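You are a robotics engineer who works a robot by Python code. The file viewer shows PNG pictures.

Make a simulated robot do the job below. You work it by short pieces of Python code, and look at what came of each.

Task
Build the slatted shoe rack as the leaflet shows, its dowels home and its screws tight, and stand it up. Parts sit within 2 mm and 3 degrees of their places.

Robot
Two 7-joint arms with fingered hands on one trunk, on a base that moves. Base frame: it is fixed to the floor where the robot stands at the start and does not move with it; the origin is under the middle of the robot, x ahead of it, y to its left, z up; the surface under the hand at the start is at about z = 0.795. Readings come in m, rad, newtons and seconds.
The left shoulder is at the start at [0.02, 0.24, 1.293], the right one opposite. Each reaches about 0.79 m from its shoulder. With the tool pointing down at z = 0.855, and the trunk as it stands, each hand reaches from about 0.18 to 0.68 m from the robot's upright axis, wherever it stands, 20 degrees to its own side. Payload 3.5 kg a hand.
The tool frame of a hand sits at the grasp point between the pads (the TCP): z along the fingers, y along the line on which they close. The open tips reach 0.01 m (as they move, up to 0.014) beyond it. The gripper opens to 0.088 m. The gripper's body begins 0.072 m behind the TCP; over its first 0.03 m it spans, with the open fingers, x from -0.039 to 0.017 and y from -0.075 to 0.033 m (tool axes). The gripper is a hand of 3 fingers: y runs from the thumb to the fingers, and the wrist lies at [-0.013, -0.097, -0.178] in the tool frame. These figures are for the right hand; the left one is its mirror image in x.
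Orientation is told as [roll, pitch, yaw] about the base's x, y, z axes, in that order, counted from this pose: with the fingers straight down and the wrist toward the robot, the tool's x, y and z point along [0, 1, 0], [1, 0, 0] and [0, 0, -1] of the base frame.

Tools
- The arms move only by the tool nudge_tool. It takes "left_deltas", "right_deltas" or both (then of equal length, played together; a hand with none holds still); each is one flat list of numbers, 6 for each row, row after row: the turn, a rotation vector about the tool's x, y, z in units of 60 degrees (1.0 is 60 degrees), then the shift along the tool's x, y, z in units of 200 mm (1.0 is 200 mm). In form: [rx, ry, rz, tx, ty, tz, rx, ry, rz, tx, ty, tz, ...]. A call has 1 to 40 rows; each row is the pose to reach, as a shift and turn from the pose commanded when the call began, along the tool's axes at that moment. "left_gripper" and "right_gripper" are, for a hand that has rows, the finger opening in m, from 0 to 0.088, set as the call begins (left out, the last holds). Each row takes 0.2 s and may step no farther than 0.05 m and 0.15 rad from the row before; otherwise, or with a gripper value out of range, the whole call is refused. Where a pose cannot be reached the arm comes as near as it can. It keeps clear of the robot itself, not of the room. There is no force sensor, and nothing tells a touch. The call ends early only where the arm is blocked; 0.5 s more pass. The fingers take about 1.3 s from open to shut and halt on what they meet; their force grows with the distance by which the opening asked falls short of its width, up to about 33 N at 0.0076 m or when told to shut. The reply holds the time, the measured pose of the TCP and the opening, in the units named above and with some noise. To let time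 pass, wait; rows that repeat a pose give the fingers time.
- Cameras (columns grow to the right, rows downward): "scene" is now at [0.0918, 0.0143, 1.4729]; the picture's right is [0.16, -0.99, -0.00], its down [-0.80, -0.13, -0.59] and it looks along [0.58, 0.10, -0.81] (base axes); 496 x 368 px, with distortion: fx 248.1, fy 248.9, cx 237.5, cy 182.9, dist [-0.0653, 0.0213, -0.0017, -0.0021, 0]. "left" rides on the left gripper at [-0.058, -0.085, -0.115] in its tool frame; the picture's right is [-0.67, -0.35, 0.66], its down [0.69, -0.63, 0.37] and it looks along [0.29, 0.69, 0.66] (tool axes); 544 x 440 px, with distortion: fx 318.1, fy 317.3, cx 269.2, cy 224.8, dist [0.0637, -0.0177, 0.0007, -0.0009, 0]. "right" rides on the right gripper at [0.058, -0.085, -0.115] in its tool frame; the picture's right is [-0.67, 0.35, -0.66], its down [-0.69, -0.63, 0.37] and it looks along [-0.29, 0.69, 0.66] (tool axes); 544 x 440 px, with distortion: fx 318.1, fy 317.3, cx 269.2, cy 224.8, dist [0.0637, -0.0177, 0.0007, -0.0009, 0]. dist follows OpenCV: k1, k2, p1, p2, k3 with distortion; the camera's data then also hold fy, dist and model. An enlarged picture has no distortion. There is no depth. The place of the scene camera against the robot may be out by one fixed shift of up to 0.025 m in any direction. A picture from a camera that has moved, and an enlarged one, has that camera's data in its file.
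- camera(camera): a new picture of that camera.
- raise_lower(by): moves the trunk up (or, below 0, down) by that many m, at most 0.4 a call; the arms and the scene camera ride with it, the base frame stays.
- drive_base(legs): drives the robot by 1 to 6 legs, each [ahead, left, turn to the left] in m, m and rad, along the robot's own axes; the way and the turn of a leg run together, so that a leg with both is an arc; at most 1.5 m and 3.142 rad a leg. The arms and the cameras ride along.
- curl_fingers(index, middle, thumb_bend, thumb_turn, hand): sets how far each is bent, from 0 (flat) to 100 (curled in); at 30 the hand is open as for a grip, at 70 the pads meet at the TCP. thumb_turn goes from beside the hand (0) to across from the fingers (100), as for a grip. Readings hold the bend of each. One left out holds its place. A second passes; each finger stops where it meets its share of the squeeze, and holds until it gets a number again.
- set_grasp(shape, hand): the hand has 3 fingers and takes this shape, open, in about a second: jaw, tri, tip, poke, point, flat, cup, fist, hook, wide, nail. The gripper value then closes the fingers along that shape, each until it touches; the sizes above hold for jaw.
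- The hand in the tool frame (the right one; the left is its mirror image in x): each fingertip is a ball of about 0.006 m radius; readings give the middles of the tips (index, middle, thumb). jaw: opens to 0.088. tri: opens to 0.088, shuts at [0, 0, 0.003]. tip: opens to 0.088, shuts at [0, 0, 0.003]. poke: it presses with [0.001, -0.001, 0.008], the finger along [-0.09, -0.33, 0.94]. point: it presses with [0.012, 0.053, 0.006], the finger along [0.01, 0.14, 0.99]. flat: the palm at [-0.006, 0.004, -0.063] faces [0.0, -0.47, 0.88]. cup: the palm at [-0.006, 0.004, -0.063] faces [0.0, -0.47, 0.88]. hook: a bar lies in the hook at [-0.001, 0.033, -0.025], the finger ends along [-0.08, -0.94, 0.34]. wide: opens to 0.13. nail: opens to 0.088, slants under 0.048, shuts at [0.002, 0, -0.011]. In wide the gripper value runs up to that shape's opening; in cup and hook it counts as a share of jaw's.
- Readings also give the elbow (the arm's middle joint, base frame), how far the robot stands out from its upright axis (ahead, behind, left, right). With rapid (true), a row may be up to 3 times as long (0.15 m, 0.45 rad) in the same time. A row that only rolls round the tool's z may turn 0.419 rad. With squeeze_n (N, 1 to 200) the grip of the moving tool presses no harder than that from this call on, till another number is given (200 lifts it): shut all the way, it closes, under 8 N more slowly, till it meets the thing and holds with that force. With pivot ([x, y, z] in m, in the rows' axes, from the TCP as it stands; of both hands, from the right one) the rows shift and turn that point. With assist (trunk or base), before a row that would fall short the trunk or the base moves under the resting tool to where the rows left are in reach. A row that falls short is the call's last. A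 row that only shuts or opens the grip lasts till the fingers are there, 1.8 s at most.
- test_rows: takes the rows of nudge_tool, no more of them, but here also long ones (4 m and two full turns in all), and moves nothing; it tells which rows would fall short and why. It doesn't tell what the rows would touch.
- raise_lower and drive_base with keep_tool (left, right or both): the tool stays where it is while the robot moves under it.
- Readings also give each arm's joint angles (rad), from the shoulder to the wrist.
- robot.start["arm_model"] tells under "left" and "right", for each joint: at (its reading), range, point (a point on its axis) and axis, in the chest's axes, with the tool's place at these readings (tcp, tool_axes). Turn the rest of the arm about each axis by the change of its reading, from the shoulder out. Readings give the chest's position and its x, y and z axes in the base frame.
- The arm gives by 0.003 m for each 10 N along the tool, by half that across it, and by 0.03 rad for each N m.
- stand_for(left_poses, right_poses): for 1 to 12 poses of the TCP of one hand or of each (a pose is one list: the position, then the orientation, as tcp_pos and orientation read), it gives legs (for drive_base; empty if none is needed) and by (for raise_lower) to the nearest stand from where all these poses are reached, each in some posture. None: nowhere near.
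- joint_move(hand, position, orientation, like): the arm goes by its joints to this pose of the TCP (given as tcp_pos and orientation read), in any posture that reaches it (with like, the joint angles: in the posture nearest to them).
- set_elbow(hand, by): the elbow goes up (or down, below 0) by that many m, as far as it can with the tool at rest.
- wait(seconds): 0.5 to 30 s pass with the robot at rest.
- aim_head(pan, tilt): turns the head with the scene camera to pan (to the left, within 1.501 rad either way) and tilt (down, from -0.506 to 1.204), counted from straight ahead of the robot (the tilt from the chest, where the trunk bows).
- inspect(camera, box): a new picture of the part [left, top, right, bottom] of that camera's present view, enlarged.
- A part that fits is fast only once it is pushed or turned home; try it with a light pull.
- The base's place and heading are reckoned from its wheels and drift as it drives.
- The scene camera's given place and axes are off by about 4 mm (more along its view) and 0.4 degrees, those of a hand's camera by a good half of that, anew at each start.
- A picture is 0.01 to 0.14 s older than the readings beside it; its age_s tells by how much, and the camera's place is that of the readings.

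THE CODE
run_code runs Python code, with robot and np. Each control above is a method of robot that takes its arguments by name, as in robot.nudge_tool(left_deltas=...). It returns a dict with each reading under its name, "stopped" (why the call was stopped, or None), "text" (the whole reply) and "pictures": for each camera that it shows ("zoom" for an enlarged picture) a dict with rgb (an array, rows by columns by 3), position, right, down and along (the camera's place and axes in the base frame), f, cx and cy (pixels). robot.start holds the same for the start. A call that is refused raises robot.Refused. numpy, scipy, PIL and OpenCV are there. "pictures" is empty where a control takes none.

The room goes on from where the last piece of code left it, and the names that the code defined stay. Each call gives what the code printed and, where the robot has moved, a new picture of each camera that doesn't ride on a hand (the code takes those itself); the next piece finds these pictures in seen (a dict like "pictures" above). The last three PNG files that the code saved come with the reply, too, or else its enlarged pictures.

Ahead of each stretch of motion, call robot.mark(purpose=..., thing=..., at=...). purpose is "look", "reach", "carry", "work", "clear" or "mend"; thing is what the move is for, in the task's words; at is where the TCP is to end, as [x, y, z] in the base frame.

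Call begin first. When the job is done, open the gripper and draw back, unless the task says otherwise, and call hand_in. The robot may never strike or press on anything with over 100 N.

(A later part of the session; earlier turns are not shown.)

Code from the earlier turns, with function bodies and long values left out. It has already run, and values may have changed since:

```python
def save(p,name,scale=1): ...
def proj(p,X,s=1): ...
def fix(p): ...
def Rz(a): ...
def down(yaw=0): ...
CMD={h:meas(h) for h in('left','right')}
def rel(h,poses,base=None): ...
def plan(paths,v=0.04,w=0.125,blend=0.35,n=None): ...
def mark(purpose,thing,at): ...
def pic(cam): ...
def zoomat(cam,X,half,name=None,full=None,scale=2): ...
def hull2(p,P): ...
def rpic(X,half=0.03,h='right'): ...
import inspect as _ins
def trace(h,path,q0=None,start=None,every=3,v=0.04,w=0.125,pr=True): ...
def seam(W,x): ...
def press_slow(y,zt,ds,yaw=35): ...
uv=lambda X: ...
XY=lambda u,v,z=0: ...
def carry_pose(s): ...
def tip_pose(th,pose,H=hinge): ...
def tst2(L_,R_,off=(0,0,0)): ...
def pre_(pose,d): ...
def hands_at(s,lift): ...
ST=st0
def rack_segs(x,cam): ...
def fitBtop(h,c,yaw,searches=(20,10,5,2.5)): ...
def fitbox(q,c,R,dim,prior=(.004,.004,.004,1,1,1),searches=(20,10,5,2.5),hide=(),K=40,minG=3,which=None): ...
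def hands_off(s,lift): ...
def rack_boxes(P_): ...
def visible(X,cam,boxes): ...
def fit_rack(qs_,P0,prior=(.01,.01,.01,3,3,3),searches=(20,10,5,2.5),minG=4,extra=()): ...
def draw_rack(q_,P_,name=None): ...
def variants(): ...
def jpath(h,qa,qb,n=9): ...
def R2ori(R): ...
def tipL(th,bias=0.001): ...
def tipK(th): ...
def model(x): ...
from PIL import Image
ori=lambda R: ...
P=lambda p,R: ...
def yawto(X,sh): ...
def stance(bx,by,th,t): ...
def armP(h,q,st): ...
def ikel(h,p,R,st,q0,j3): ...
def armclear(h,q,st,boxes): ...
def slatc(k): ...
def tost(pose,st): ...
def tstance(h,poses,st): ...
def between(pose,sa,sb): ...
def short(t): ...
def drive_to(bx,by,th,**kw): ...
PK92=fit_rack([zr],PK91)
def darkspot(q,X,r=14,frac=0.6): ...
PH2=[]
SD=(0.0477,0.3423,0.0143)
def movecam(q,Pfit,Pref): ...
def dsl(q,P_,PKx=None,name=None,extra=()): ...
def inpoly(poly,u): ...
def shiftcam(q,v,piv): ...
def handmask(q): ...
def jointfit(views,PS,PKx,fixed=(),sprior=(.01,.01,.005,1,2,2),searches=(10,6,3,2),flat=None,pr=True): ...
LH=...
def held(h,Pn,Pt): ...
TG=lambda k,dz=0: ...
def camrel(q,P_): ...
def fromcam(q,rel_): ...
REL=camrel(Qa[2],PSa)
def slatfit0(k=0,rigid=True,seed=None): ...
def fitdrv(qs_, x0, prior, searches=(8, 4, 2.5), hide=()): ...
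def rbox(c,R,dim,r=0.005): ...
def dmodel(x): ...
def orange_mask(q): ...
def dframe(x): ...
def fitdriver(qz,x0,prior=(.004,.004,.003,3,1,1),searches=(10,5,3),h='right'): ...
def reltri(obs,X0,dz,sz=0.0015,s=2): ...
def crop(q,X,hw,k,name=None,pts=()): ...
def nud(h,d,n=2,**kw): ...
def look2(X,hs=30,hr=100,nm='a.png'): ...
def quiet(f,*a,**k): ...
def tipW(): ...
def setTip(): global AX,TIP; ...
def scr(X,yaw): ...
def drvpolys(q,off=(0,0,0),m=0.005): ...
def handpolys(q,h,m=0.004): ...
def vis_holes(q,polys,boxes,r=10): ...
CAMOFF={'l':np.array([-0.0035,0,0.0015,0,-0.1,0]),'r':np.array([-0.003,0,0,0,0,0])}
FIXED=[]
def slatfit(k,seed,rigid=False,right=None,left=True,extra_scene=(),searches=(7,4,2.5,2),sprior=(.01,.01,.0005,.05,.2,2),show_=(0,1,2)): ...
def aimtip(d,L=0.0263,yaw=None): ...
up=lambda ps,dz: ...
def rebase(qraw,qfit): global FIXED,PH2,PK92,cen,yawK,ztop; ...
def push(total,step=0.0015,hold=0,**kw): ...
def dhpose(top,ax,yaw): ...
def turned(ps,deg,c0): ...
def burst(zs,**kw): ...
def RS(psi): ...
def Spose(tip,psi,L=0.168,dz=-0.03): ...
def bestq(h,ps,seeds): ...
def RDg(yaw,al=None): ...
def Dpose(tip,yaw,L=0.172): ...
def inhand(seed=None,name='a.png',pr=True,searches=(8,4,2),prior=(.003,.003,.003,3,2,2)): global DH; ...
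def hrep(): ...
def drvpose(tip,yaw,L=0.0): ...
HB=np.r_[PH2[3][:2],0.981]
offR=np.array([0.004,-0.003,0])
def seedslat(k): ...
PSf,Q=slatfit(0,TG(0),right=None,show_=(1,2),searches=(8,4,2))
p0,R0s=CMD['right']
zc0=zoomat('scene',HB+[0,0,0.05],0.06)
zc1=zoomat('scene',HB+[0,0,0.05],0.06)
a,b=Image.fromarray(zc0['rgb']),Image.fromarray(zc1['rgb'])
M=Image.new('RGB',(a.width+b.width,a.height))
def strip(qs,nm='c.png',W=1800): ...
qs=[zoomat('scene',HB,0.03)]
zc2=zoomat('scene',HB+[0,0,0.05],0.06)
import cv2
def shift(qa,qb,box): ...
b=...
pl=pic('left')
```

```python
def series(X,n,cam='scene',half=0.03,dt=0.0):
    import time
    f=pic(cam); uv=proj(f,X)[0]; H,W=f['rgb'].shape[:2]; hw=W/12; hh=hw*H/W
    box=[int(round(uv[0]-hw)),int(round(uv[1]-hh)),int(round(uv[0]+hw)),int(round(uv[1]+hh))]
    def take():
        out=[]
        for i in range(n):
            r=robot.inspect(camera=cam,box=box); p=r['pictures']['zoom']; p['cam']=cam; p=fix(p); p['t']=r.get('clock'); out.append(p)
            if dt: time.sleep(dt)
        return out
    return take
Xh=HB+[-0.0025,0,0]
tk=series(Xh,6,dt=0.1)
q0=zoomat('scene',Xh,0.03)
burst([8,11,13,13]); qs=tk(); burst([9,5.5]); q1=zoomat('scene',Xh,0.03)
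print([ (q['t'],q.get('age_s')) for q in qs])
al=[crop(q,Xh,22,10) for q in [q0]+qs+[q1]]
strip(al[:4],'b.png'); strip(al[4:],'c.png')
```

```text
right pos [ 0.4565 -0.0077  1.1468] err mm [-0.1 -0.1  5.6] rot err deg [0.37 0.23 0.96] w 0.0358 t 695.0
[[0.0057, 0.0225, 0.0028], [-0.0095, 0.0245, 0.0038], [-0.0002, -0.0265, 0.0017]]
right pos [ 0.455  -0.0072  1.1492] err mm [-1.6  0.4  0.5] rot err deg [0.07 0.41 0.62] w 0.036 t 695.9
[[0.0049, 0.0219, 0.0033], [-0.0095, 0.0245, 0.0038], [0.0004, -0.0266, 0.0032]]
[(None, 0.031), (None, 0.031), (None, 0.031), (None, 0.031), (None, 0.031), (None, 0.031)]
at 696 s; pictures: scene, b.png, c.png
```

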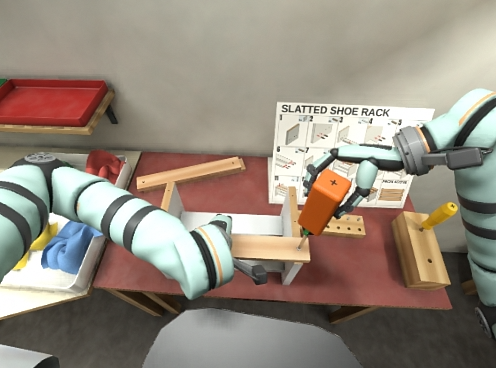

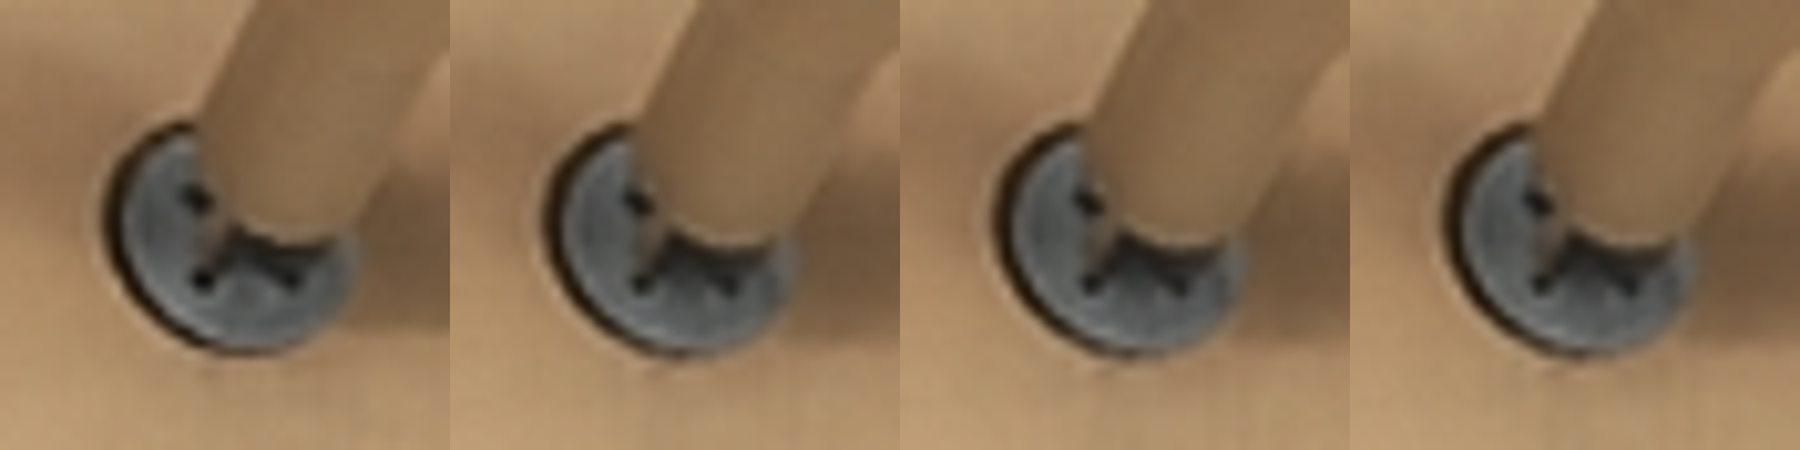

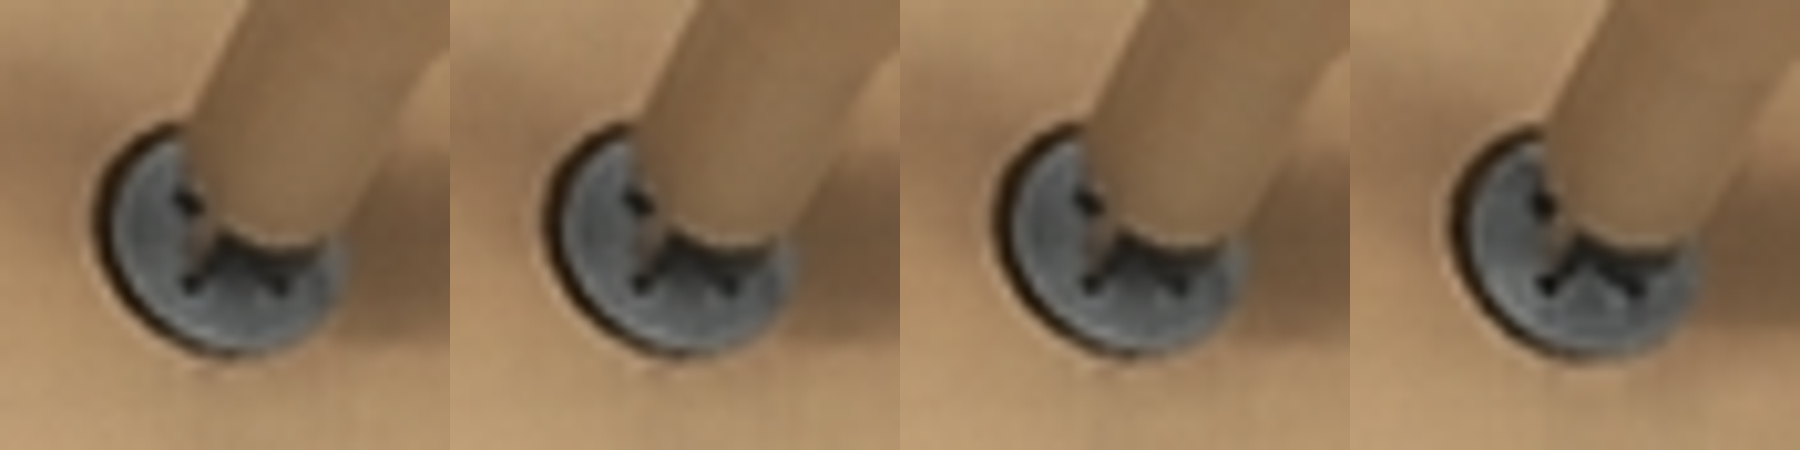

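```python
tk=series(Xh,2,dt=0.2)
burst([9,13,16,17,17,17]); t0=ST['clock']; qs=tk(); 
q=inhand(); hrep()
burst([12,7]); q2=zoomat('scene',Xh,0.03)
al=[crop(q,Xh,22,10) for q in [q1]+qs+[q2]]
strip(al,'b.png')
```

```text
right pos [ 0.4543 -0.0081  1.1463] err mm [-2.3 -0.5  9.1] rot err deg [0.34 0.35 1.3 ] w 0.0363 t 697.5
[[0.008, 0.0225, 0.0035], [-0.0082, 0.0266, 0.0044], [-0.0005, -0.0262, 0.0028]]
  inliers [[(38, 48), (10, 16)]]
697.5 pinch below top 53.9 off t,y [-3.4 -6.1] alpha 47.86 ay 1.01 twist -1.3 tip [-129.1   -3.1  114.3] world tilt [ 2.32 -2.9 ]
right pos [ 0.4551 -0.007   1.1482] err mm [-1.5  0.6  1. ] rot err deg [0.05 0.25 0.62] w 0.0355 t 698.6
[[0.0066, 0.0223, 0.0026], [-0.0092, 0.0245, 0.0041], [-0.002, -0.0265, 0.0019]]
at 699 s; pictures: scene, a.png, b.png
```

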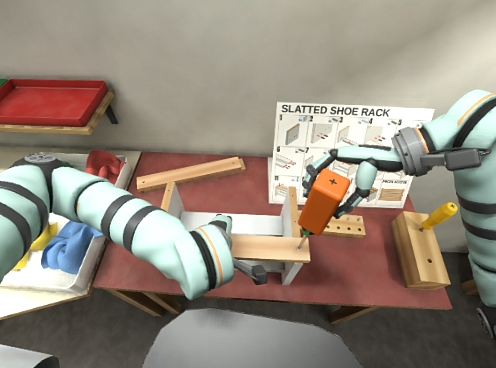

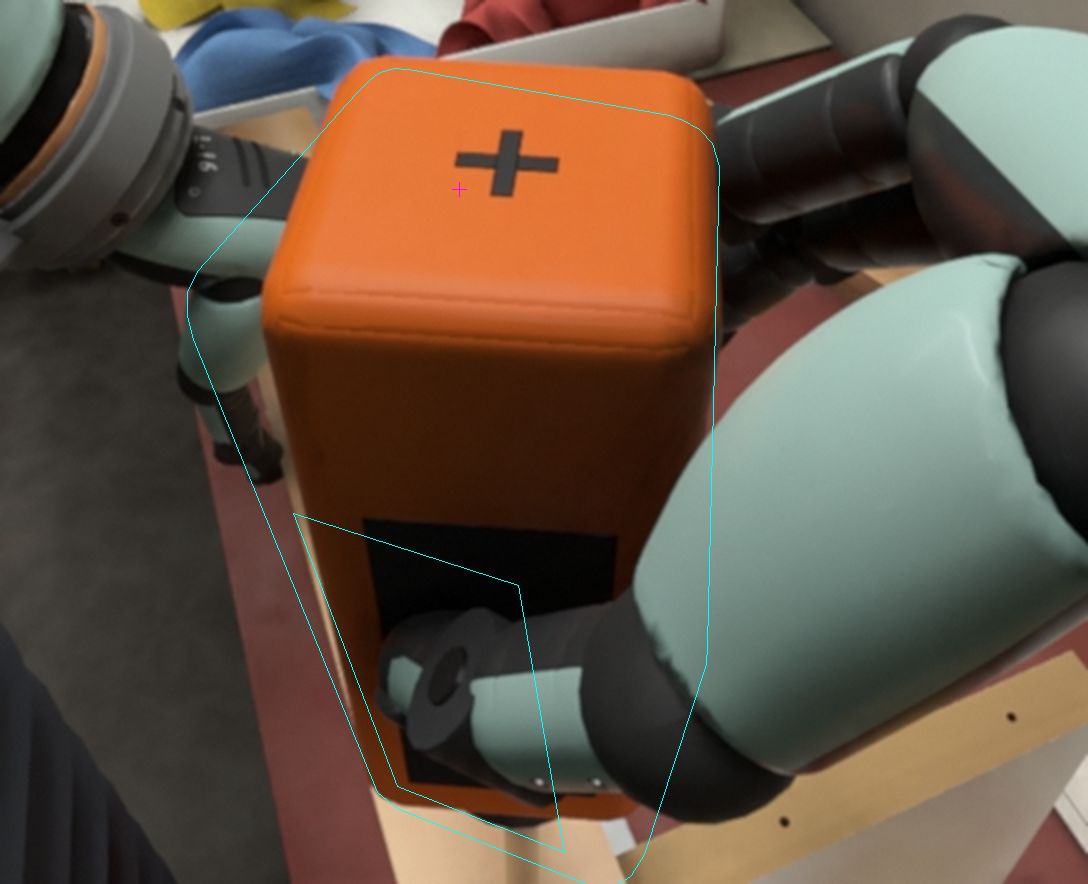

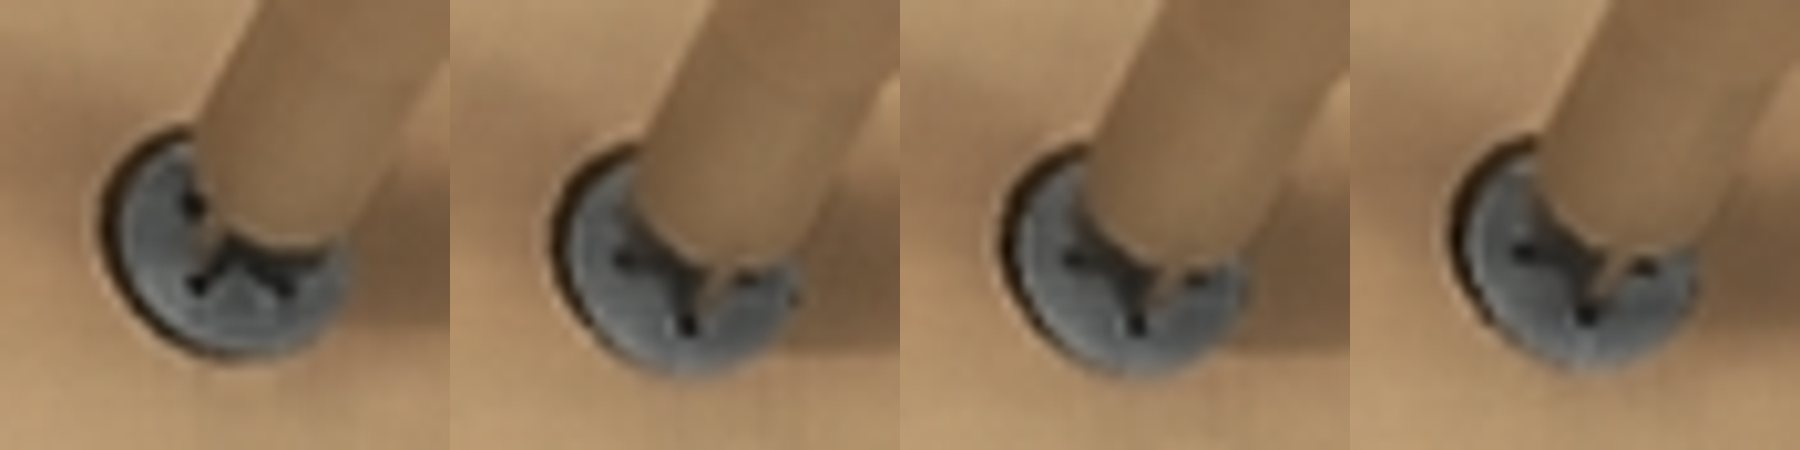

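```python
def mkDH(below=0.050,al=43.5,ay=0.5,tw=8,t=-0.0008,y=-0.0023):
    a=np.array([-np.sin(np.radians(al)),np.sin(np.radians(ay)),np.cos(np.radians(al))]); a/=np.linalg.norm(a)
    tt=np.cross([0,1,0],a); tt/=np.linalg.norm(tt); yy=np.cross(a,tt); 
    xw=yy*np.cos(np.radians(tw))+tt*np.sin(np.radians(tw)); z=-a; yw=np.cross(z,xw)
    c=np.array([-0.001,0,0.003])+tt*t+np.array([0,y,0]); return (c-a*below,np.c_[xw,yw,z])
DH=mkDH(); hrep()
q=inhand(searches=(14,8,4,2)); hrep()
```

```text
698.6 pinch below top 50.0 off t,y [-0.8 -2.3] alpha 43.50 ay 0.50 twist 8.0 tip [-121.    -0.8  128.3] world tilt [-0.87  0.11]
  inliers [[(154, 156)]]
698.6 pinch below top 51.6 off t,y [-2.  -1.8] alpha 42.85 ay 0.51 twist 12.2 tip [-119.4   -0.2  127.7] world tilt [-1.29  0.61]
at 699 s; pictures: a.png
```

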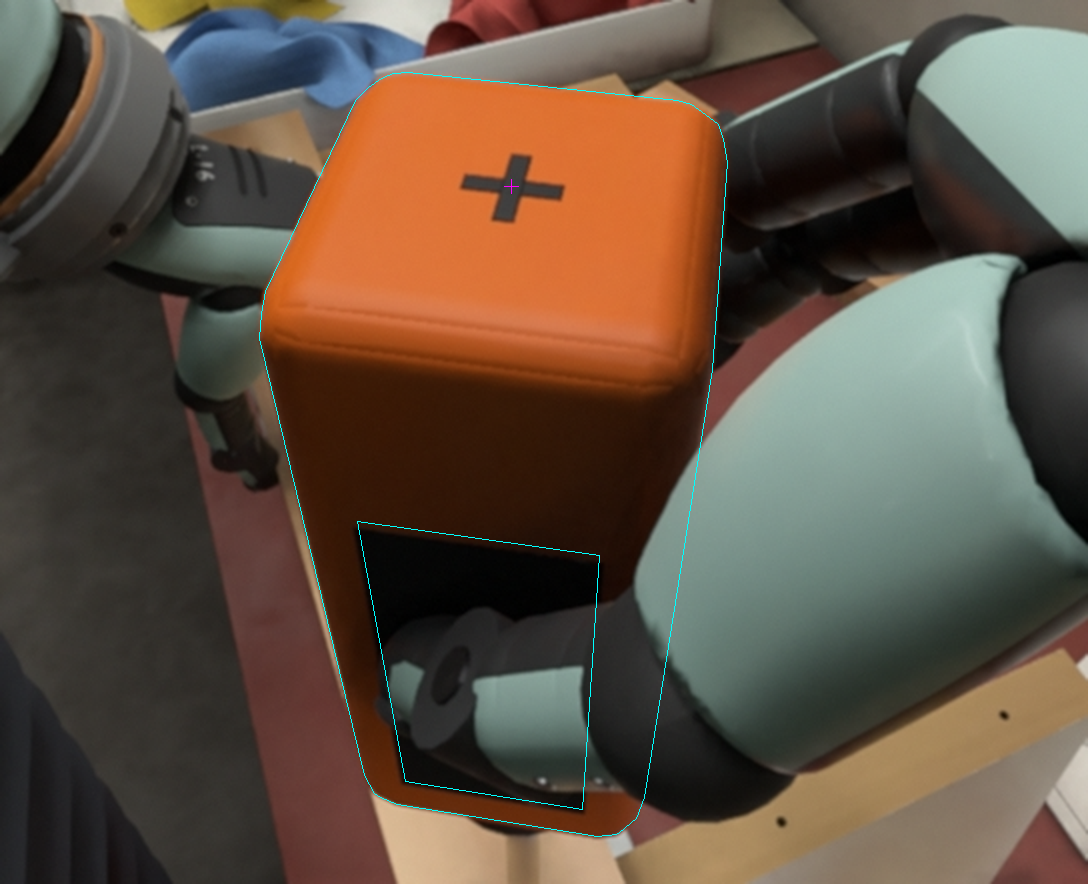

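```python
tk=series(Xh,2,dt=0.2)
burst([10,15,18,20,20,20]); t0=ST['clock']; qs=tk(); 
DHs=DH; DH=mkDH(0.053,43,0.5,16,-0.002,-0.002); q=inhand(searches=(14,8,4,2),name='c.png'); hrep()
burst([13,8]); q3=zoomat('scene',Xh,0.03)
DH=DHs; q=inhand(searches=(14,8,4,2)); hrep()
al=[crop(q,Xh,22,10) for q in [q2]+qs+[q3]]
strip(al,'b.png')
```

```text
right pos [ 0.4549 -0.0075  1.1437] err mm [-1.7  0.1  9.5] rot err deg [0.5  0.34 1.47] w 0.0361 t 700.3
[[0.0082, 0.0235, 0.0045], [-0.0083, 0.0269, 0.0034], [-0.0027, -0.0257, 0.0017]]
  inliers [[(144, 144)]]
700.3 pinch below top 55.5 off t,y [-1.9 -1. ] alpha 42.93 ay -0.21 twist 21.2 tip [-116.7   -1.6  124.7] world tilt [-1.79  0.09]
right pos [ 0.455  -0.0075  1.1472] err mm [-1.6  0.1  1. ] rot err deg [0.08 0.13 0.57] w 0.0354 t 701.3
[[0.0059, 0.0214, 0.002], [-0.0097, 0.0261, 0.0043], [-0.0026, -0.0272, 0.0013]]
  inliers [[(152, 152)]]
701.3 pinch below top 53.1 off t,y [-2.4 -1.9] alpha 42.77 ay 0.34 twist 15.3 tip [-118.5   -0.9  126.5] world tilt [-1.47  0.56]
at 701 s; pictures: scene, a.png, b.png
```

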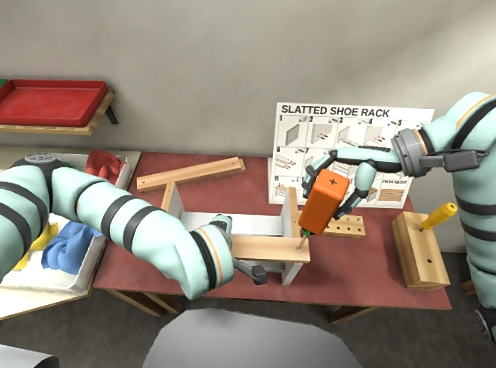

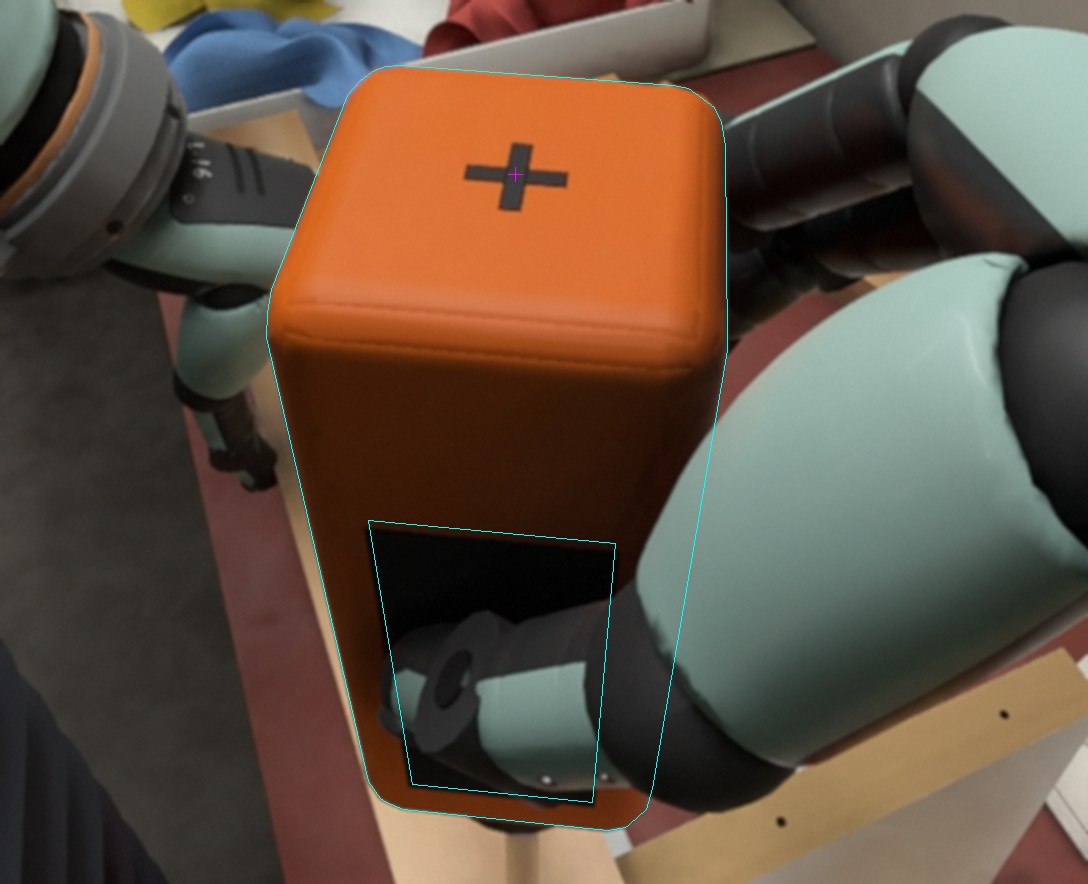

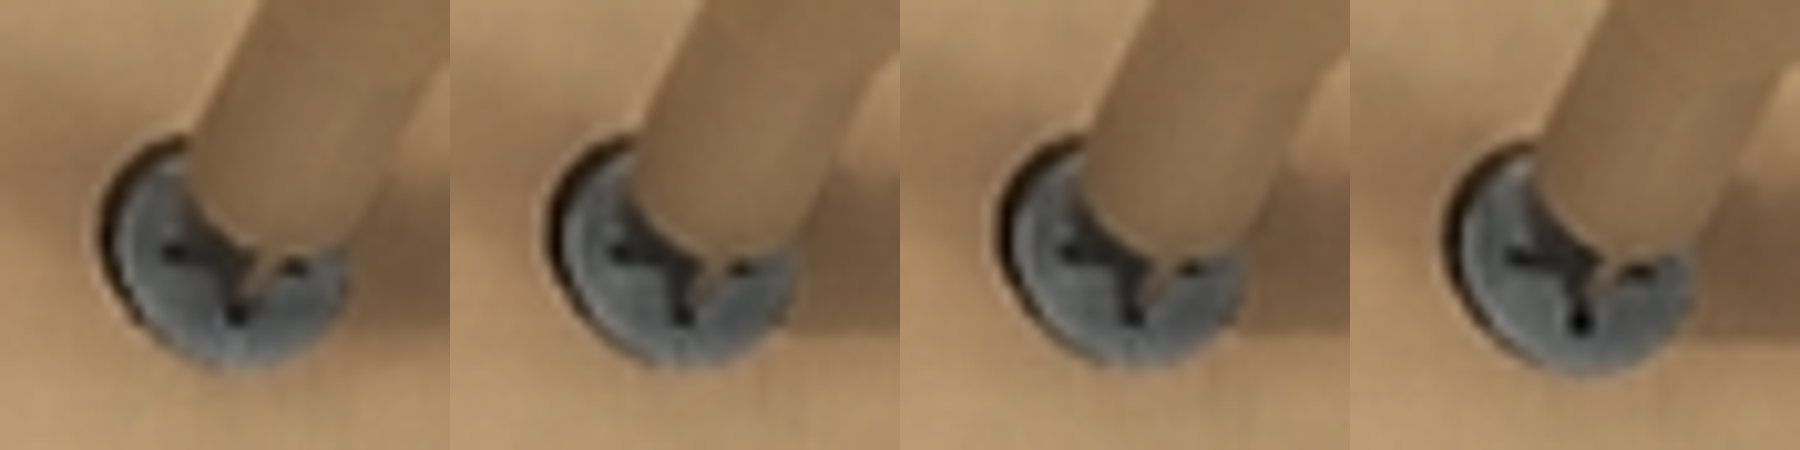

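```python
mark('clear','screw 1',p0+[0,0,0.02])
burst([7,5,0,-8,-16,-20],squeeze_n=16)
q=inhand(searches=(14,8,4,2)); hrep()
zk,qt=look2(Xh,hs=30,hr=100,nm='b.png')
```

```text
right pos [ 0.4553 -0.0068  1.1741] err mm [-1.3  0.8 -0.1] rot err deg [0.09 0.21 0.39] w 0.0354 t 702.9
[[0.0065, 0.0221, 0.0031], [-0.0095, 0.0266, 0.0038], [-0.0047, -0.0269, 0.0014]]
  inliers [[(123, 125)]]
702.9 pinch below top 52.2 off t,y [-3. -2.] alpha 45.26 ay 1.40 twist 15.8 tip [-124.8    2.2  121.5] world tilt [ 0.95 -0.66]
split 900
at 703 s; pictures: scene, a.png, b.png
```

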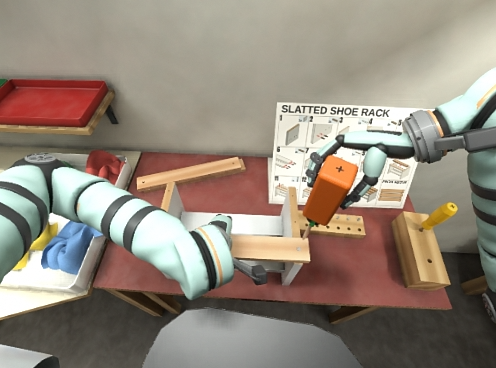

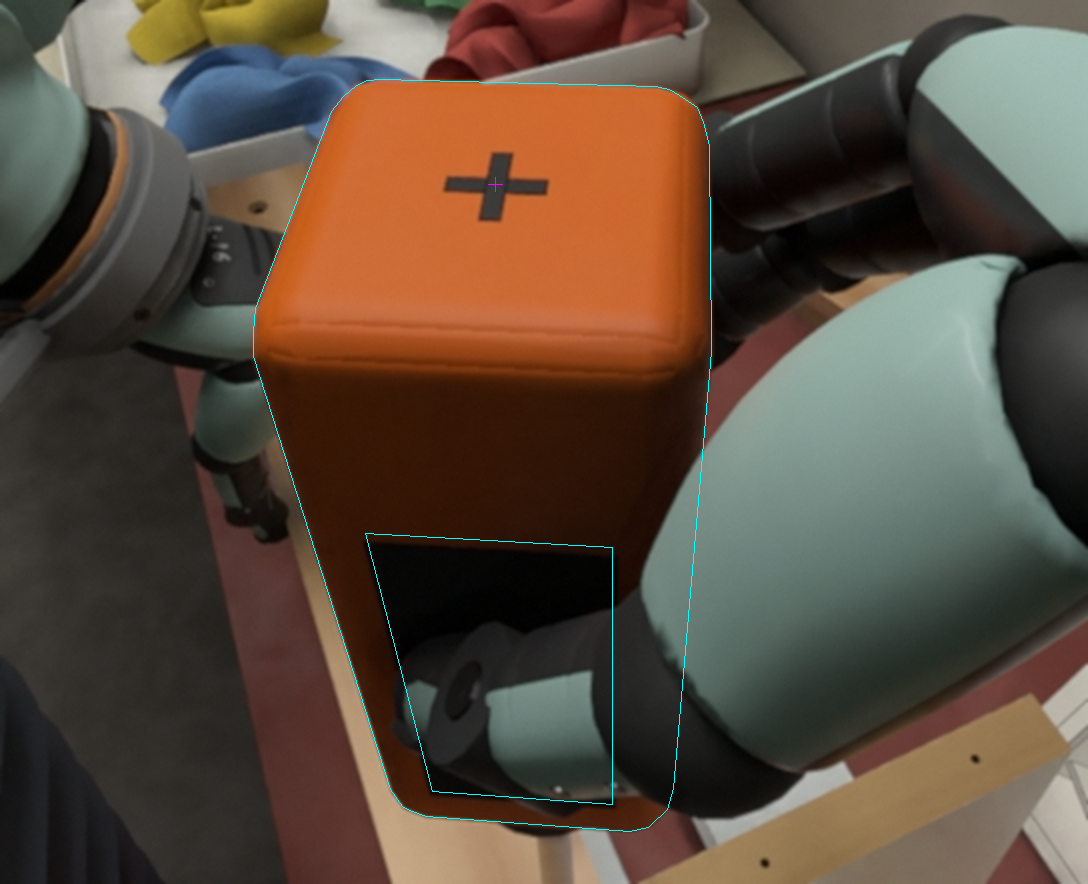

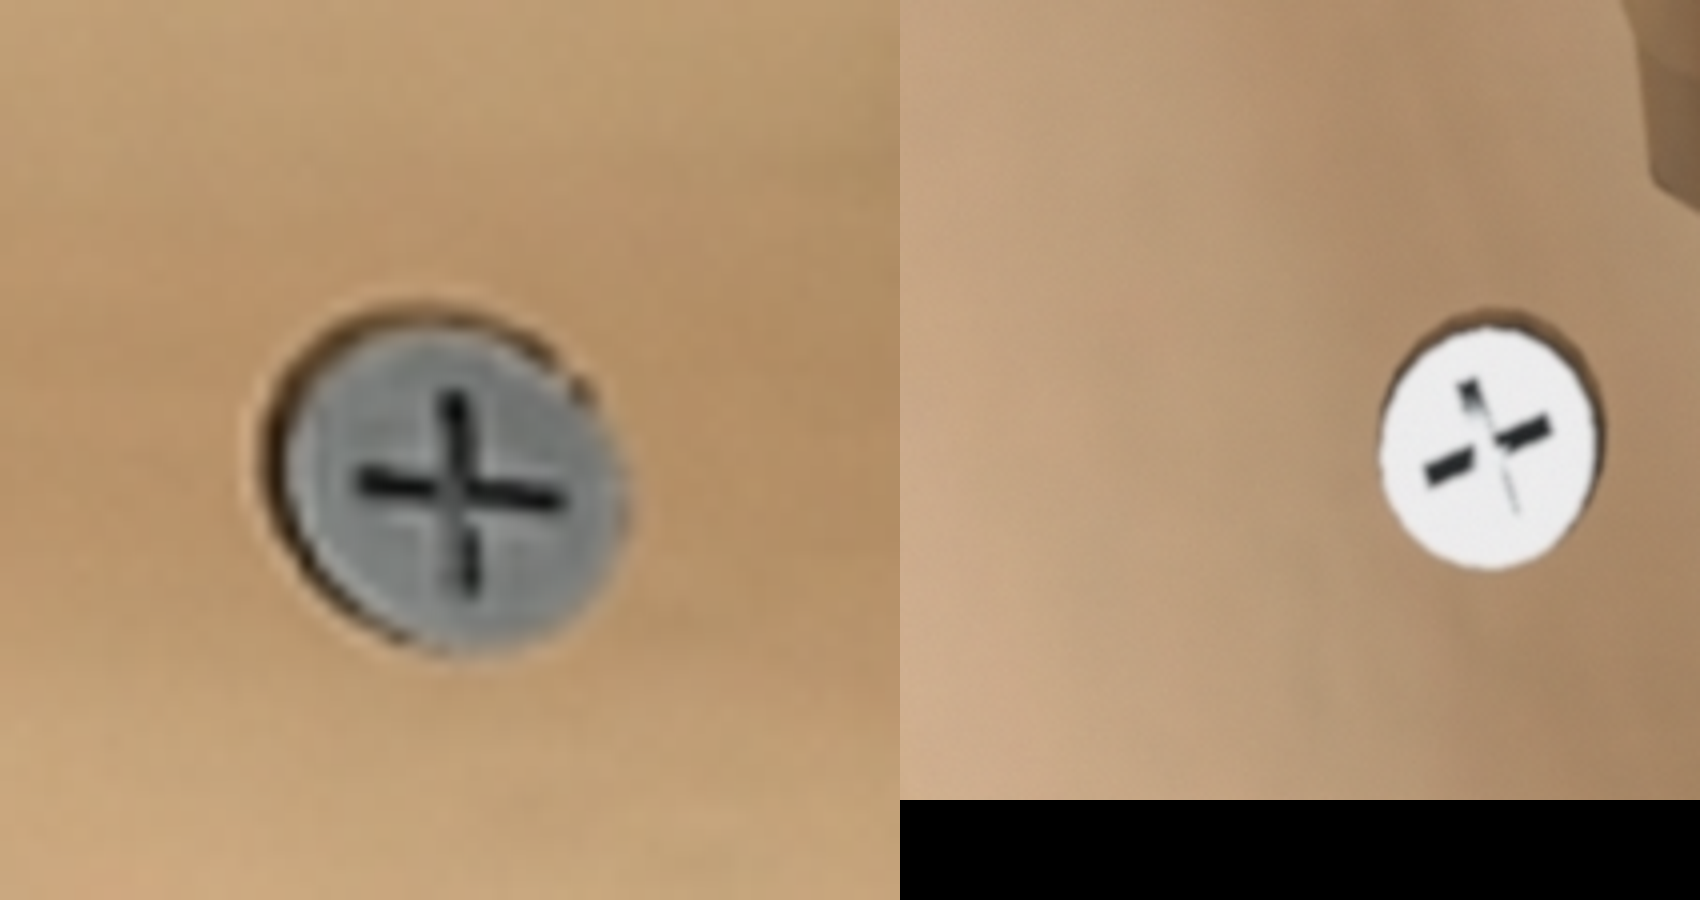

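```python
def drvpolys(q,off=(0,0,0),m=0.004):
    p,R=CMD['right']; c_=p+R@DH[0]-np.array(off); R_=R@DH[1]; a=-R_[:,2]
    body=rbox(c_+a*0.06,R_,(0.0425+2*m,0.0425+2*m,0.13),0.004); ch=rbox(c_+a*0.14,R_,(0.03+2*m,0.03+2*m,0.05),0.004); bit=rbox(c_+a*0.19,R_,(0.008+2*m,0.008+2*m,0.075),0.003)
    return [hull2(q,B) for B in (body,ch,bit) if ((B-q['position'])@q['along']).min()>0.02]
def slatfit(k,seed,rigid=False,right=None,left=True,extra_scene=(),searches=(7,4,2.5,2),sprior=(.01,.01,.0005,.05,.2,2),show_=(0,1,2),cs=(.004,.004,.0005,.05,.05,.8),reb=True,rhalf=0.11):
    V=[]; BXa=rack_boxes(PK92)+FIXED+[(seed[0],seed[1],SD)]
    for X,hf,r in [(PH2[3+k]+[0.02,0.03,0],0.11,12),([0.52,0.14,0.97],0.2,7)]+list(extra_scene):
        q=zoomat('scene',X,hf); pl=drvpolys(q,offR)+handpolys(q,'left')+handpolys(q,'right'); V.append(dict(q=q,g='s',cprior=cs,poly=pl,holes=vis_holes(q,pl,BXa,r)))
    il=None
    if left:
        q=pic('left'); q=shiftcam(q,CAMOFF['l'],q['position']); pl=[LH]+drvpolys(q,offR)+([np.array([(440,560),(820,190),(850,215),(470,585)])/2] if rigid else []); il=len(V)
        V.append(dict(q=q,g='l',cprior=(.003,.003,.003,.4,.4,.6),poly=pl,holes=vis_holes(q,pl,BXa,5)))
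    if right is not None:
        q=rpic(right,rhalf); pl=drvpolys(q,m=0.003); q=shiftcam(q,CAMOFF['r'],q['position']); pl+=handpolys(q,'left')
        V.append(dict(q=q,g='r',cprior=(.003,.003,.003,.4,.4,.6),poly=pl,holes=vis_holes(q,pl,BXa,10)))
    q0_=V[0]['q']
    P_,Q=jointfit(V,seed,PK92,fixed=FIXED,searches=searches,sprior=sprior,rigid=(il,REL) if rigid else None)
    print('holes used',[len(v['holes']) for v in V])
    E=[(P_[0]+P_[1]@[0,s*0.14975,-0.00715]-PH2[i]) for s,i in((1,k),(-1,3+k))]; print('A err mm',np.round(E[0]*1000,1),'B err mm',np.round(E[1]*1000,1))
    for nm,i in zip('abc',show_):
        if i<len(Q): dsl(Q[i],P_,name=nm+'.png',extra=FIXED)
    return P_,Q,q0_
print(CAMOFF)
PSn,Q,qraw=slatfit(0,PSf,right=None,extra_scene=[(PH2[0]+[0.03,0,0],0.09,12)],searches=(12,7,4,2.5,2),show_=(0,2,3))
```

```text
{'l': array([-0.004,  0.   ,  0.001,  0.   ,  0.   , -0.1  ]), 'r': array([-0.0055,  0.007 ,  0.    , -0.4   ,  0.2   , -0.2   ])}
inl 860 / 865 slat [0.4609 0.1459 0.9741] rot [-0.01 -0.11 -0.27] {'l': [2.37, 0.5, 0.14, 0.1, 0.03, 0.83], 's': [1.67, -2.53, -0.38, -0.01, 0.01, 0.8]}
holes used [1, 3, 0, 0]
A err mm [1.3 0.7 0.3] B err mm [0.1 0.8 0.3]
at 703 s; pictures: a.png, b.png, c.png
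```

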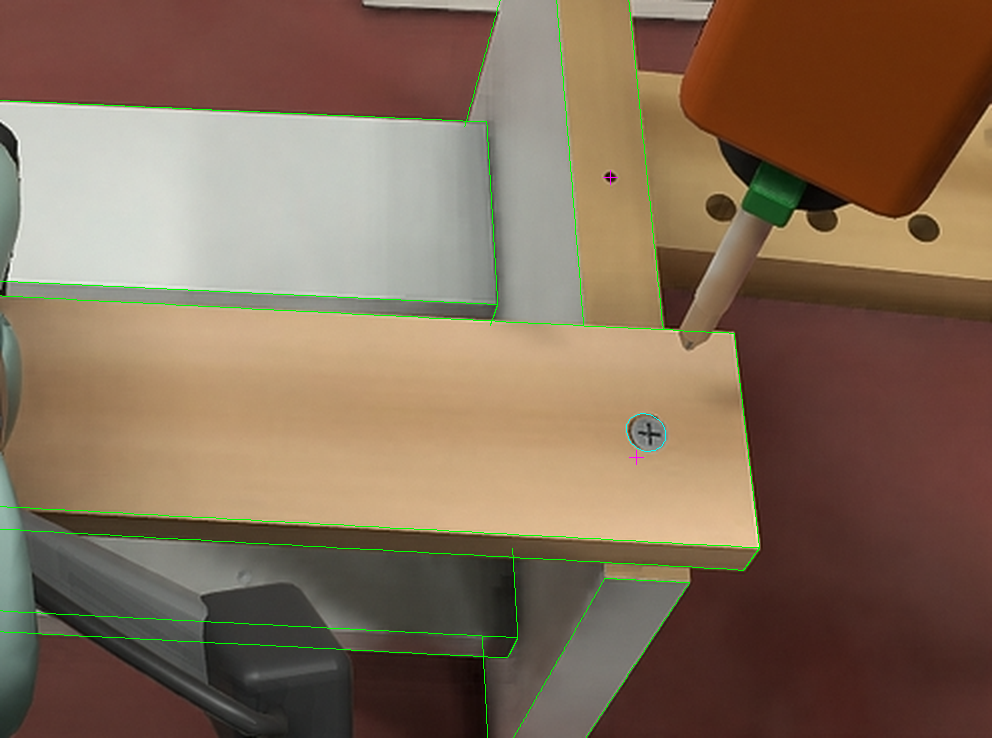

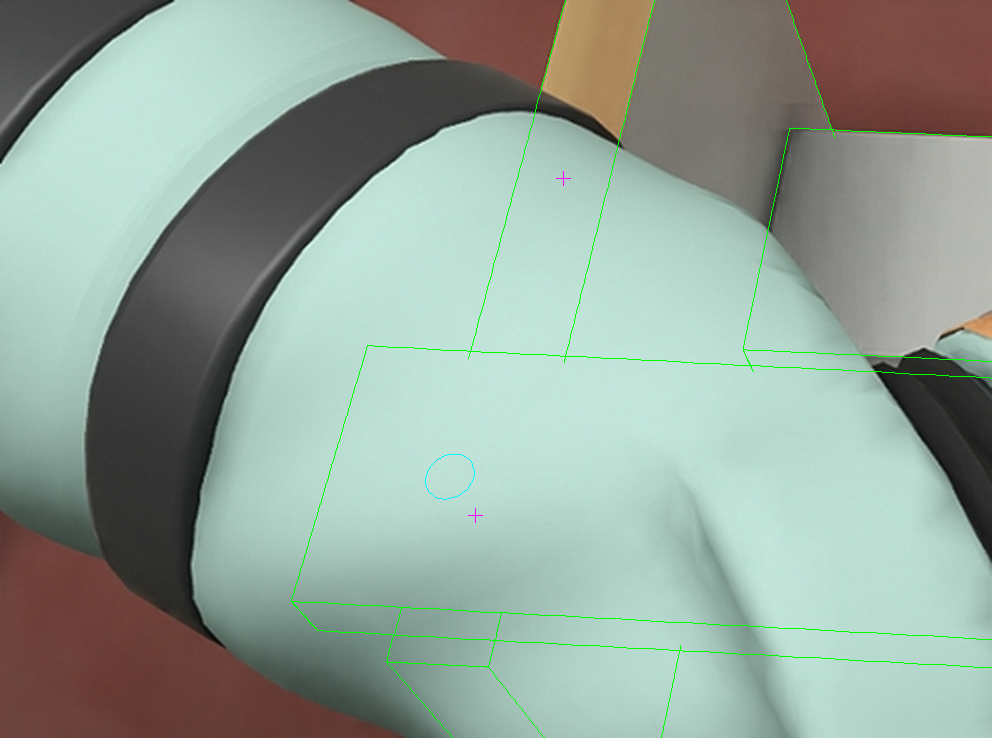

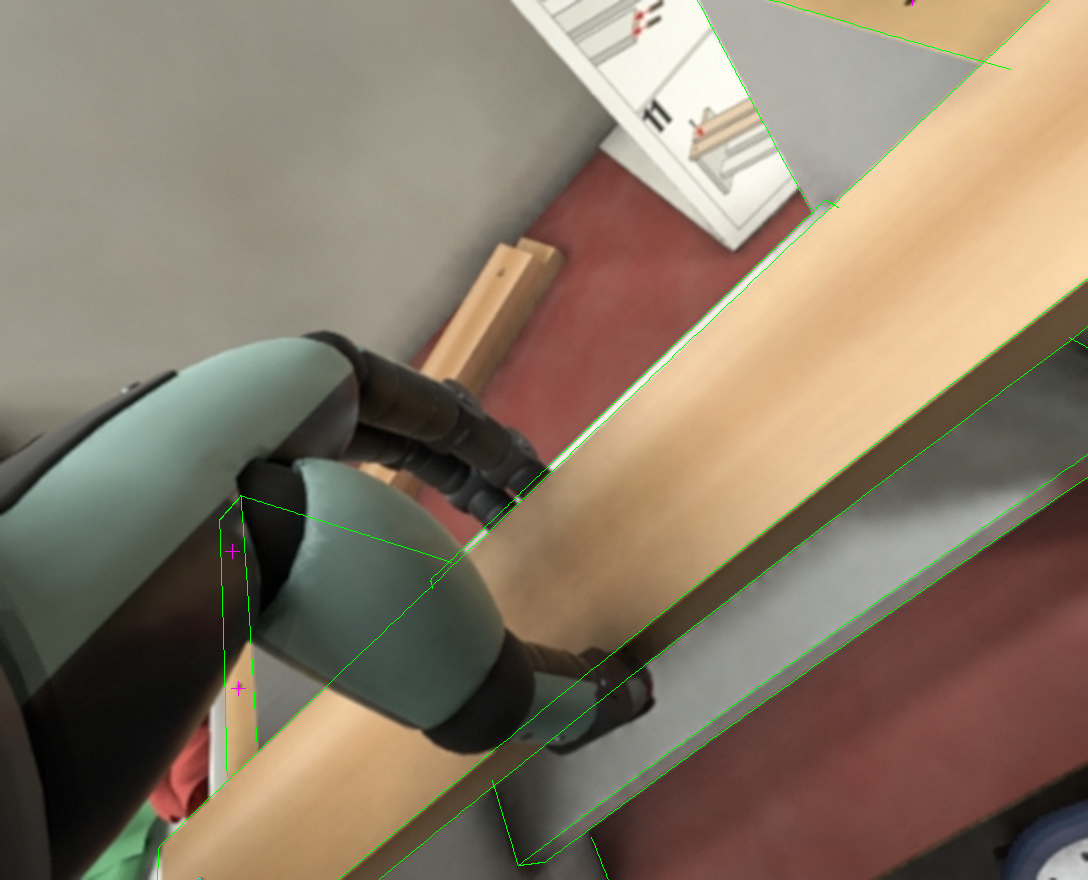

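```python
FIXED=[(PSn[0],PSn[1],SD)]
rebase(qraw,Q[0]); PS_front=FIXED[0]; print(PH2,PS_front)
print(ST['left_elbow'],ST['right_elbow'],ST['right_joint angles'],ST['left_joint angles'])
```

```text
rack moved [-1.4 -1.1  0. ] yaw -5.71
[array([0.4739, 0.294 , 0.9666]), array([0.542 , 0.2871, 0.9666]), array([0.6101, 0.2804, 0.9666]), array([ 0.4439, -0.0039,  0.9666]), array([ 0.5122, -0.0108,  0.9666]), array([ 0.5805, -0.0178,  0.9666])] (array([0.4596, 0.1458, 0.9741]), array([[ 0.9945,  0.1043, -0.0019],
       [-0.1043,  0.9946,  0.0001],
       [ 0.0019,  0.0001,  1.    ]]), (0.0477, 0.3423, 0.0143))
[0.5032, 0.4251, 1.1546] [0.2987, -0.2825, 1.0969] [0.604, 0.531, -0.199, 2.159, 2.238, -1.965, 1.206] [0.922, 0.674, -1.461, 2.433, 1.253, -2.403, 2.838]
at 703 s; pictures: none, as the robot has not moved
```

```python
def test2(L,Rr,n=30):
    rows=plan({'left':L,'right':Rr},0.04,0.125,0.35); N=len(rows['left']); idx=np.unique(np.linspace(0,N-1,min(N,40)).round().astype(int))
    return robot.test_rows(**{h+'_deltas':rel(h,[rows[h][i] for i in idx]) for h in rows})['text']
pl,Rl=CMD['left']
HA_=[np.r_[PH2[i][:2],0.981] for i in range(3)]
for park,yw in [((0.50,0.50,1.08),10),((0.45,0.52,1.08),25),((0.40,0.50,1.08),20)]:
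    Lp=[(pl+[0,0,0.05],Rl),(np.array(park),Rz(yw)@down(0))]
    print(park); q_,_=trace('left',Lp,every=100)
    for yaw in (30,40,50,60):
        Rp=[drvpose(np.array([0.53,0.05,1.03]),40,0.0263),drvpose(HA_[0]+[0,0,0.02],yaw,0.0263),drvpose(HA_[0]+[0,0,-0.035],yaw,0.0263)]
        print('  ',yaw,test2(Lp,Rp)[:260].replace('\n',' | '))
```

```text
(0.5, 0.5, 1.08)
0 [0.464 0.144 0.989] [ 0.94  0.68 -1.44  2.45  1.32 -2.43  2.86] elbow [0.51 0.42 1.16] 
2 [0.468 0.182 1.031] [ 0.95  0.83 -1.31  2.51  1.51 -2.54  2.93] elbow [0.5  0.46 1.19] ERR 0.043
3 [0.472 0.223 1.037] [ 0.72  0.97 -1.1   2.51  1.45 -2.53  2.76] elbow [0.46 0.52 1.17] ERR 0.082
4 [0.476 0.264 1.043] [ 0.34  0.99 -0.7   2.51  1.39 -2.52  2.45] elbow [0.39 0.56 1.13] ERR 0.108
5 [0.48  0.305 1.05 ] [ 0.02  0.91 -0.32  2.51  1.32 -2.44  2.11] elbow [0.31 0.57 1.1 ] ERR 0.119
6 [0.484 0.345 1.056] [-0.18  0.97 -0.04  2.51  1.28 -2.22  1.87] elbow [0.27 0.6  1.12] ERR 0.120
7 [0.488 0.386 1.062] [-0.4   1.14  0.19  2.51  1.24 -1.89  1.73] elbow [0.23 0.63 1.18] ERR 0.106
8 [0.493 0.427 1.069] [-0.68  1.3   0.45  2.51  1.19 -1.57  1.62] elbow [0.21 0.65 1.25] ERR 0.075
9 [0.496 0.465 1.075] [-0.88  1.31  0.64  2.51  1.19 -1.39  1.49] elbow [0.18 0.65 1.27] ERR 0.036
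10 [0.499 0.489 1.078] [-0.96  1.27  0.73  2.51  1.22 -1.32  1.39] elbow [0.17 0.65 1.28] ERR 0.010
11 [0.5  0.5  1.08] [-0.97  1.25  0.76  2.51  1.24 -1.3   1.34] elbow [0.16 0.65 1.28] 
max joint step 0.4
   30 left hand would fall short: row 3, 4, 5, 6, 7, 8, 9, 10, 11, 12 (row 3: joint 4, 6, 7 at its end (1 is at the shoulder); short by 0.037 m and 0.017 rad; another posture of the arm reaches the last pose; with assist the robot looks for a place from which the ro
   40 left hand would fall short: row 3, 4, 5, 6, 7, 8, 9, 10, 11, 12 (row 3: joint 4, 6, 7 at its end (1 is at the shoulder); short by 0.037 m and 0.017 rad; another posture of the arm reaches the last pose; with assist the robot looks for a place from which the ro
   50 left hand would fall short: row 3, 4, 5, 6, 7, 8, 9, 10, 11, 12 (row 3: joint 4, 6, 7 at its end (1 is at the shoulder); short by 0.037 m and 0.017 rad; another posture of the arm reaches the last pose; with assist the robot looks for a place from which the ro
   60 left hand would fall short: row 3, 4, 5, 6, 7, 8, 9, 10, 11, 12 (row 3: joint 4, 6, 7 at its end (1 is at the shoulder); short by 0.037 m and 0.017 rad; another posture of the arm reaches the last pose; with assist the robot looks for a place from which the ro
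(0.45, 0.52, 1.08)
0 [0.464 0.144 0.988] [ 0.94  0.68 -1.44  2.45  1.31 -2.43  2.86] elbow [0.51 0.42 1.16] 
2 [0.463 0.178 1.03 ] [ 0.98  0.8  -1.35  2.51  1.58 -2.6   3.  ] elbow [0.51 0.45 1.19] ERR 0.038
3 [0.461 0.217 1.036] [ 0.82  0.92 -1.22  2.51  1.59 -2.67  3.  ] elbow [0.48 0.5  1.18] ERR 0.083
4 [0.46  0.256 1.041] [ 0.47  0.98 -0.89  2.51  1.6  -2.8   2.89] elbow [0.41 0.54 1.14] ERR 0.120
5 [0.458 0.295 1.047] [ 0.06  0.86 -0.47  2.51  1.54 -2.86  2.57] elbow [0.32 0.56 1.09] ERR 0.142
6 [0.457 0.334 1.053] [-0.19  0.76 -0.16  2.51  1.38 -2.69  2.19] elbow [0.25 0.56 1.07] ERR 0.159
7 [0.455 0.372 1.058] [-0.39  0.89  0.09  2.51  1.28 -2.34  1.99] elbow [0.21 0.6  1.12] ERR 0.168
8 [0.454 0.411 1.064] [-0.71  1.18  0.38  2.51  1.16 -1.87  1.92] elbow [0.18 0.64 1.22] ERR 0.161
9 [0.453 0.45  1.07 ] [-1.15  1.36  0.73  2.51  1.04 -1.48  1.92] elbow [0.17 0.65 1.32] ERR 0.129
10 [0.451 0.486 1.075] [-1.15  1.21  0.79  2.51  1.1  -1.45  1.74] elbow [0.13 0.64 1.3 ] ERR 0.097
11 [0.45  0.51  1.078] [-1.15  1.14  0.83  2.51  1.14 -1.43  1.64] elbow [0.11 0.64 1.29] ERR 0.073
12 [0.45 0.52 1.08] [-1.15  1.12  0.85  2.51  1.16 -1.42  1.6 ] elbow [0.11 0.63 1.29] ERR 0.062
max joint step 0.47
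   30 left hand would fall short: row 3, 4, 5, 6, 7, 8, 9, 10, 11, 12, 13 (row 3: joint 4 at its end (1 is at the shoulder); short by 0.034 m and 0.035 rad; the last pose is in reach with the trunk moved by -0.2 m; with assist the robot looks for a place from which 
   40 left hand would fall short: row 3, 4, 5, 6, 7, 8, 9, 10, 11, 12, 13 (row 3: joint 4 at its end (1 is at the shoulder); short by 0.034 m and 0.035 rad; the last pose is in reach with the trunk moved by -0.2 m; with assist the robot looks for a place from which 
   50 left hand would fall short: row 3, 4, 5, 6, 7, 8, 9, 10, 11, 12, 13 (row 3: joint 4 at its end (1 is at the shoulder); short by 0.034 m and 0.035 rad; the last pose is in reach with the trunk moved by -0.2 m; with assist the robot looks for a place from which 
   60 left hand would fall short: row 3, 4, 5, 6, 7, 8, 9, 10, 11, 12, 13 (row 3: joint 4 at its end (1 is at the shoulder); short by 0.034 m and 0.035 rad; the last pose is in reach with the trunk moved by -0.2 m; with assist the robot looks for a place from which 
(0.4, 0.5, 1.08)
0 [0.464 0.144 0.987] [ 0.94  0.68 -1.44  2.45  1.31 -2.42  2.85] elbow [0.51 0.42 1.16] 
2 [0.458 0.175 1.03 ] [ 1.02  0.78 -1.39  2.51  1.58 -2.58  3.  ] elbow [0.52 0.44 1.19] ERR 0.040
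3 [0.452 0.212 1.035] [ 0.95  0.92 -1.35  2.51  1.59 -2.61  3.  ] elbow [0.5  0.49 1.2 ] ERR 0.087
4 [0.445 0.249 1.041] [ 0.66  1.04 -1.12  2.51  1.6  -2.74  3.  ] elbow [0.44 0.54 1.17] ERR 0.139
5 [0.438 0.286 1.047] [ 0.18  1.05 -0.68  2.51  1.51 -2.78  2.74] elbow [0.35 0.58 1.13] ERR 0.180
6 [0.432 0.323 1.053] [-0.24  1.   -0.27  2.51  1.28 -2.53  2.3 ] elbow [0.25 0.6  1.13] ERR 0.216
7 [0.425 0.36  1.058] [-0.83  1.36  0.28  2.51  1.02 -1.88  2.13] elbow [0.2  0.65 1.27] ERR 0.259
8 [0.419 0.397 1.064] [-1.15  1.21  0.6   2.51  0.93 -1.6   1.88] elbow [0.13 0.64 1.29] ERR 0.245
9 [0.412 0.434 1.07 ] [-1.15  0.92  0.67  2.51  1.01 -1.54  1.57] elbow [0.06 0.61 1.25] ERR 0.217
10 [0.406 0.468 1.075] [-1.15  0.78  0.77  2.51  1.12 -1.49  1.37] elbow [0.03 0.58 1.24] ERR 0.181
11 [0.402 0.49  1.078] [-1.15  0.73  0.84  2.51  1.18 -1.46  1.28] elbow [0.02 0.57 1.23] ERR 0.154
12 [0.4  0.5  1.08] [-1.15  0.71  0.87  2.51  1.21 -1.46  1.25] elbow [0.02 0.57 1.23] ERR 0.142
max joint step 0.66
   30 left hand would fall short: row 3, 4, 5, 6, 7, 8, 9, 10, 11, 12, 13 (row 3: joint 4 at its end (1 is at the shoulder); short by 0.032 m and 0.035 rad; the last pose is in reach with the trunk moved by -0.25 m; with assist the robot looks for a place from which
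   40 left hand would fall short: row 3, 4, 5, 6, 7, 8, 9, 10, 11, 12, 13 (row 3: joint 4 at its end (1 is at the shoulder); short by 0.032 m and 0.035 rad; the last pose is in reach with the trunk moved by -0.25 m; with assist the robot looks for a place from which
   50 left hand would fall short: row 3, 4, 5, 6, 7, 8, 9, 10, 11, 12, 13 (row 3: joint 4 at its end (1 is at the shoulder); short by 0.032 m and 0.035 rad; the last pose is in reach with the trunk moved by -0.25 m; with assist the robot looks for a place from which
   60 left hand would fall short: row 3, 4, 5, 6, 7, 8, 9, 10, 11, 12, 13 (row 3: joint 4 at its end (1 is at the shoulder); short by 0.032 m and 0.035 rad; the last pose is in reach with the trunk moved by -0.25 m; with assist the robot looks for a place from which
at 703 s; pictures: scene
```

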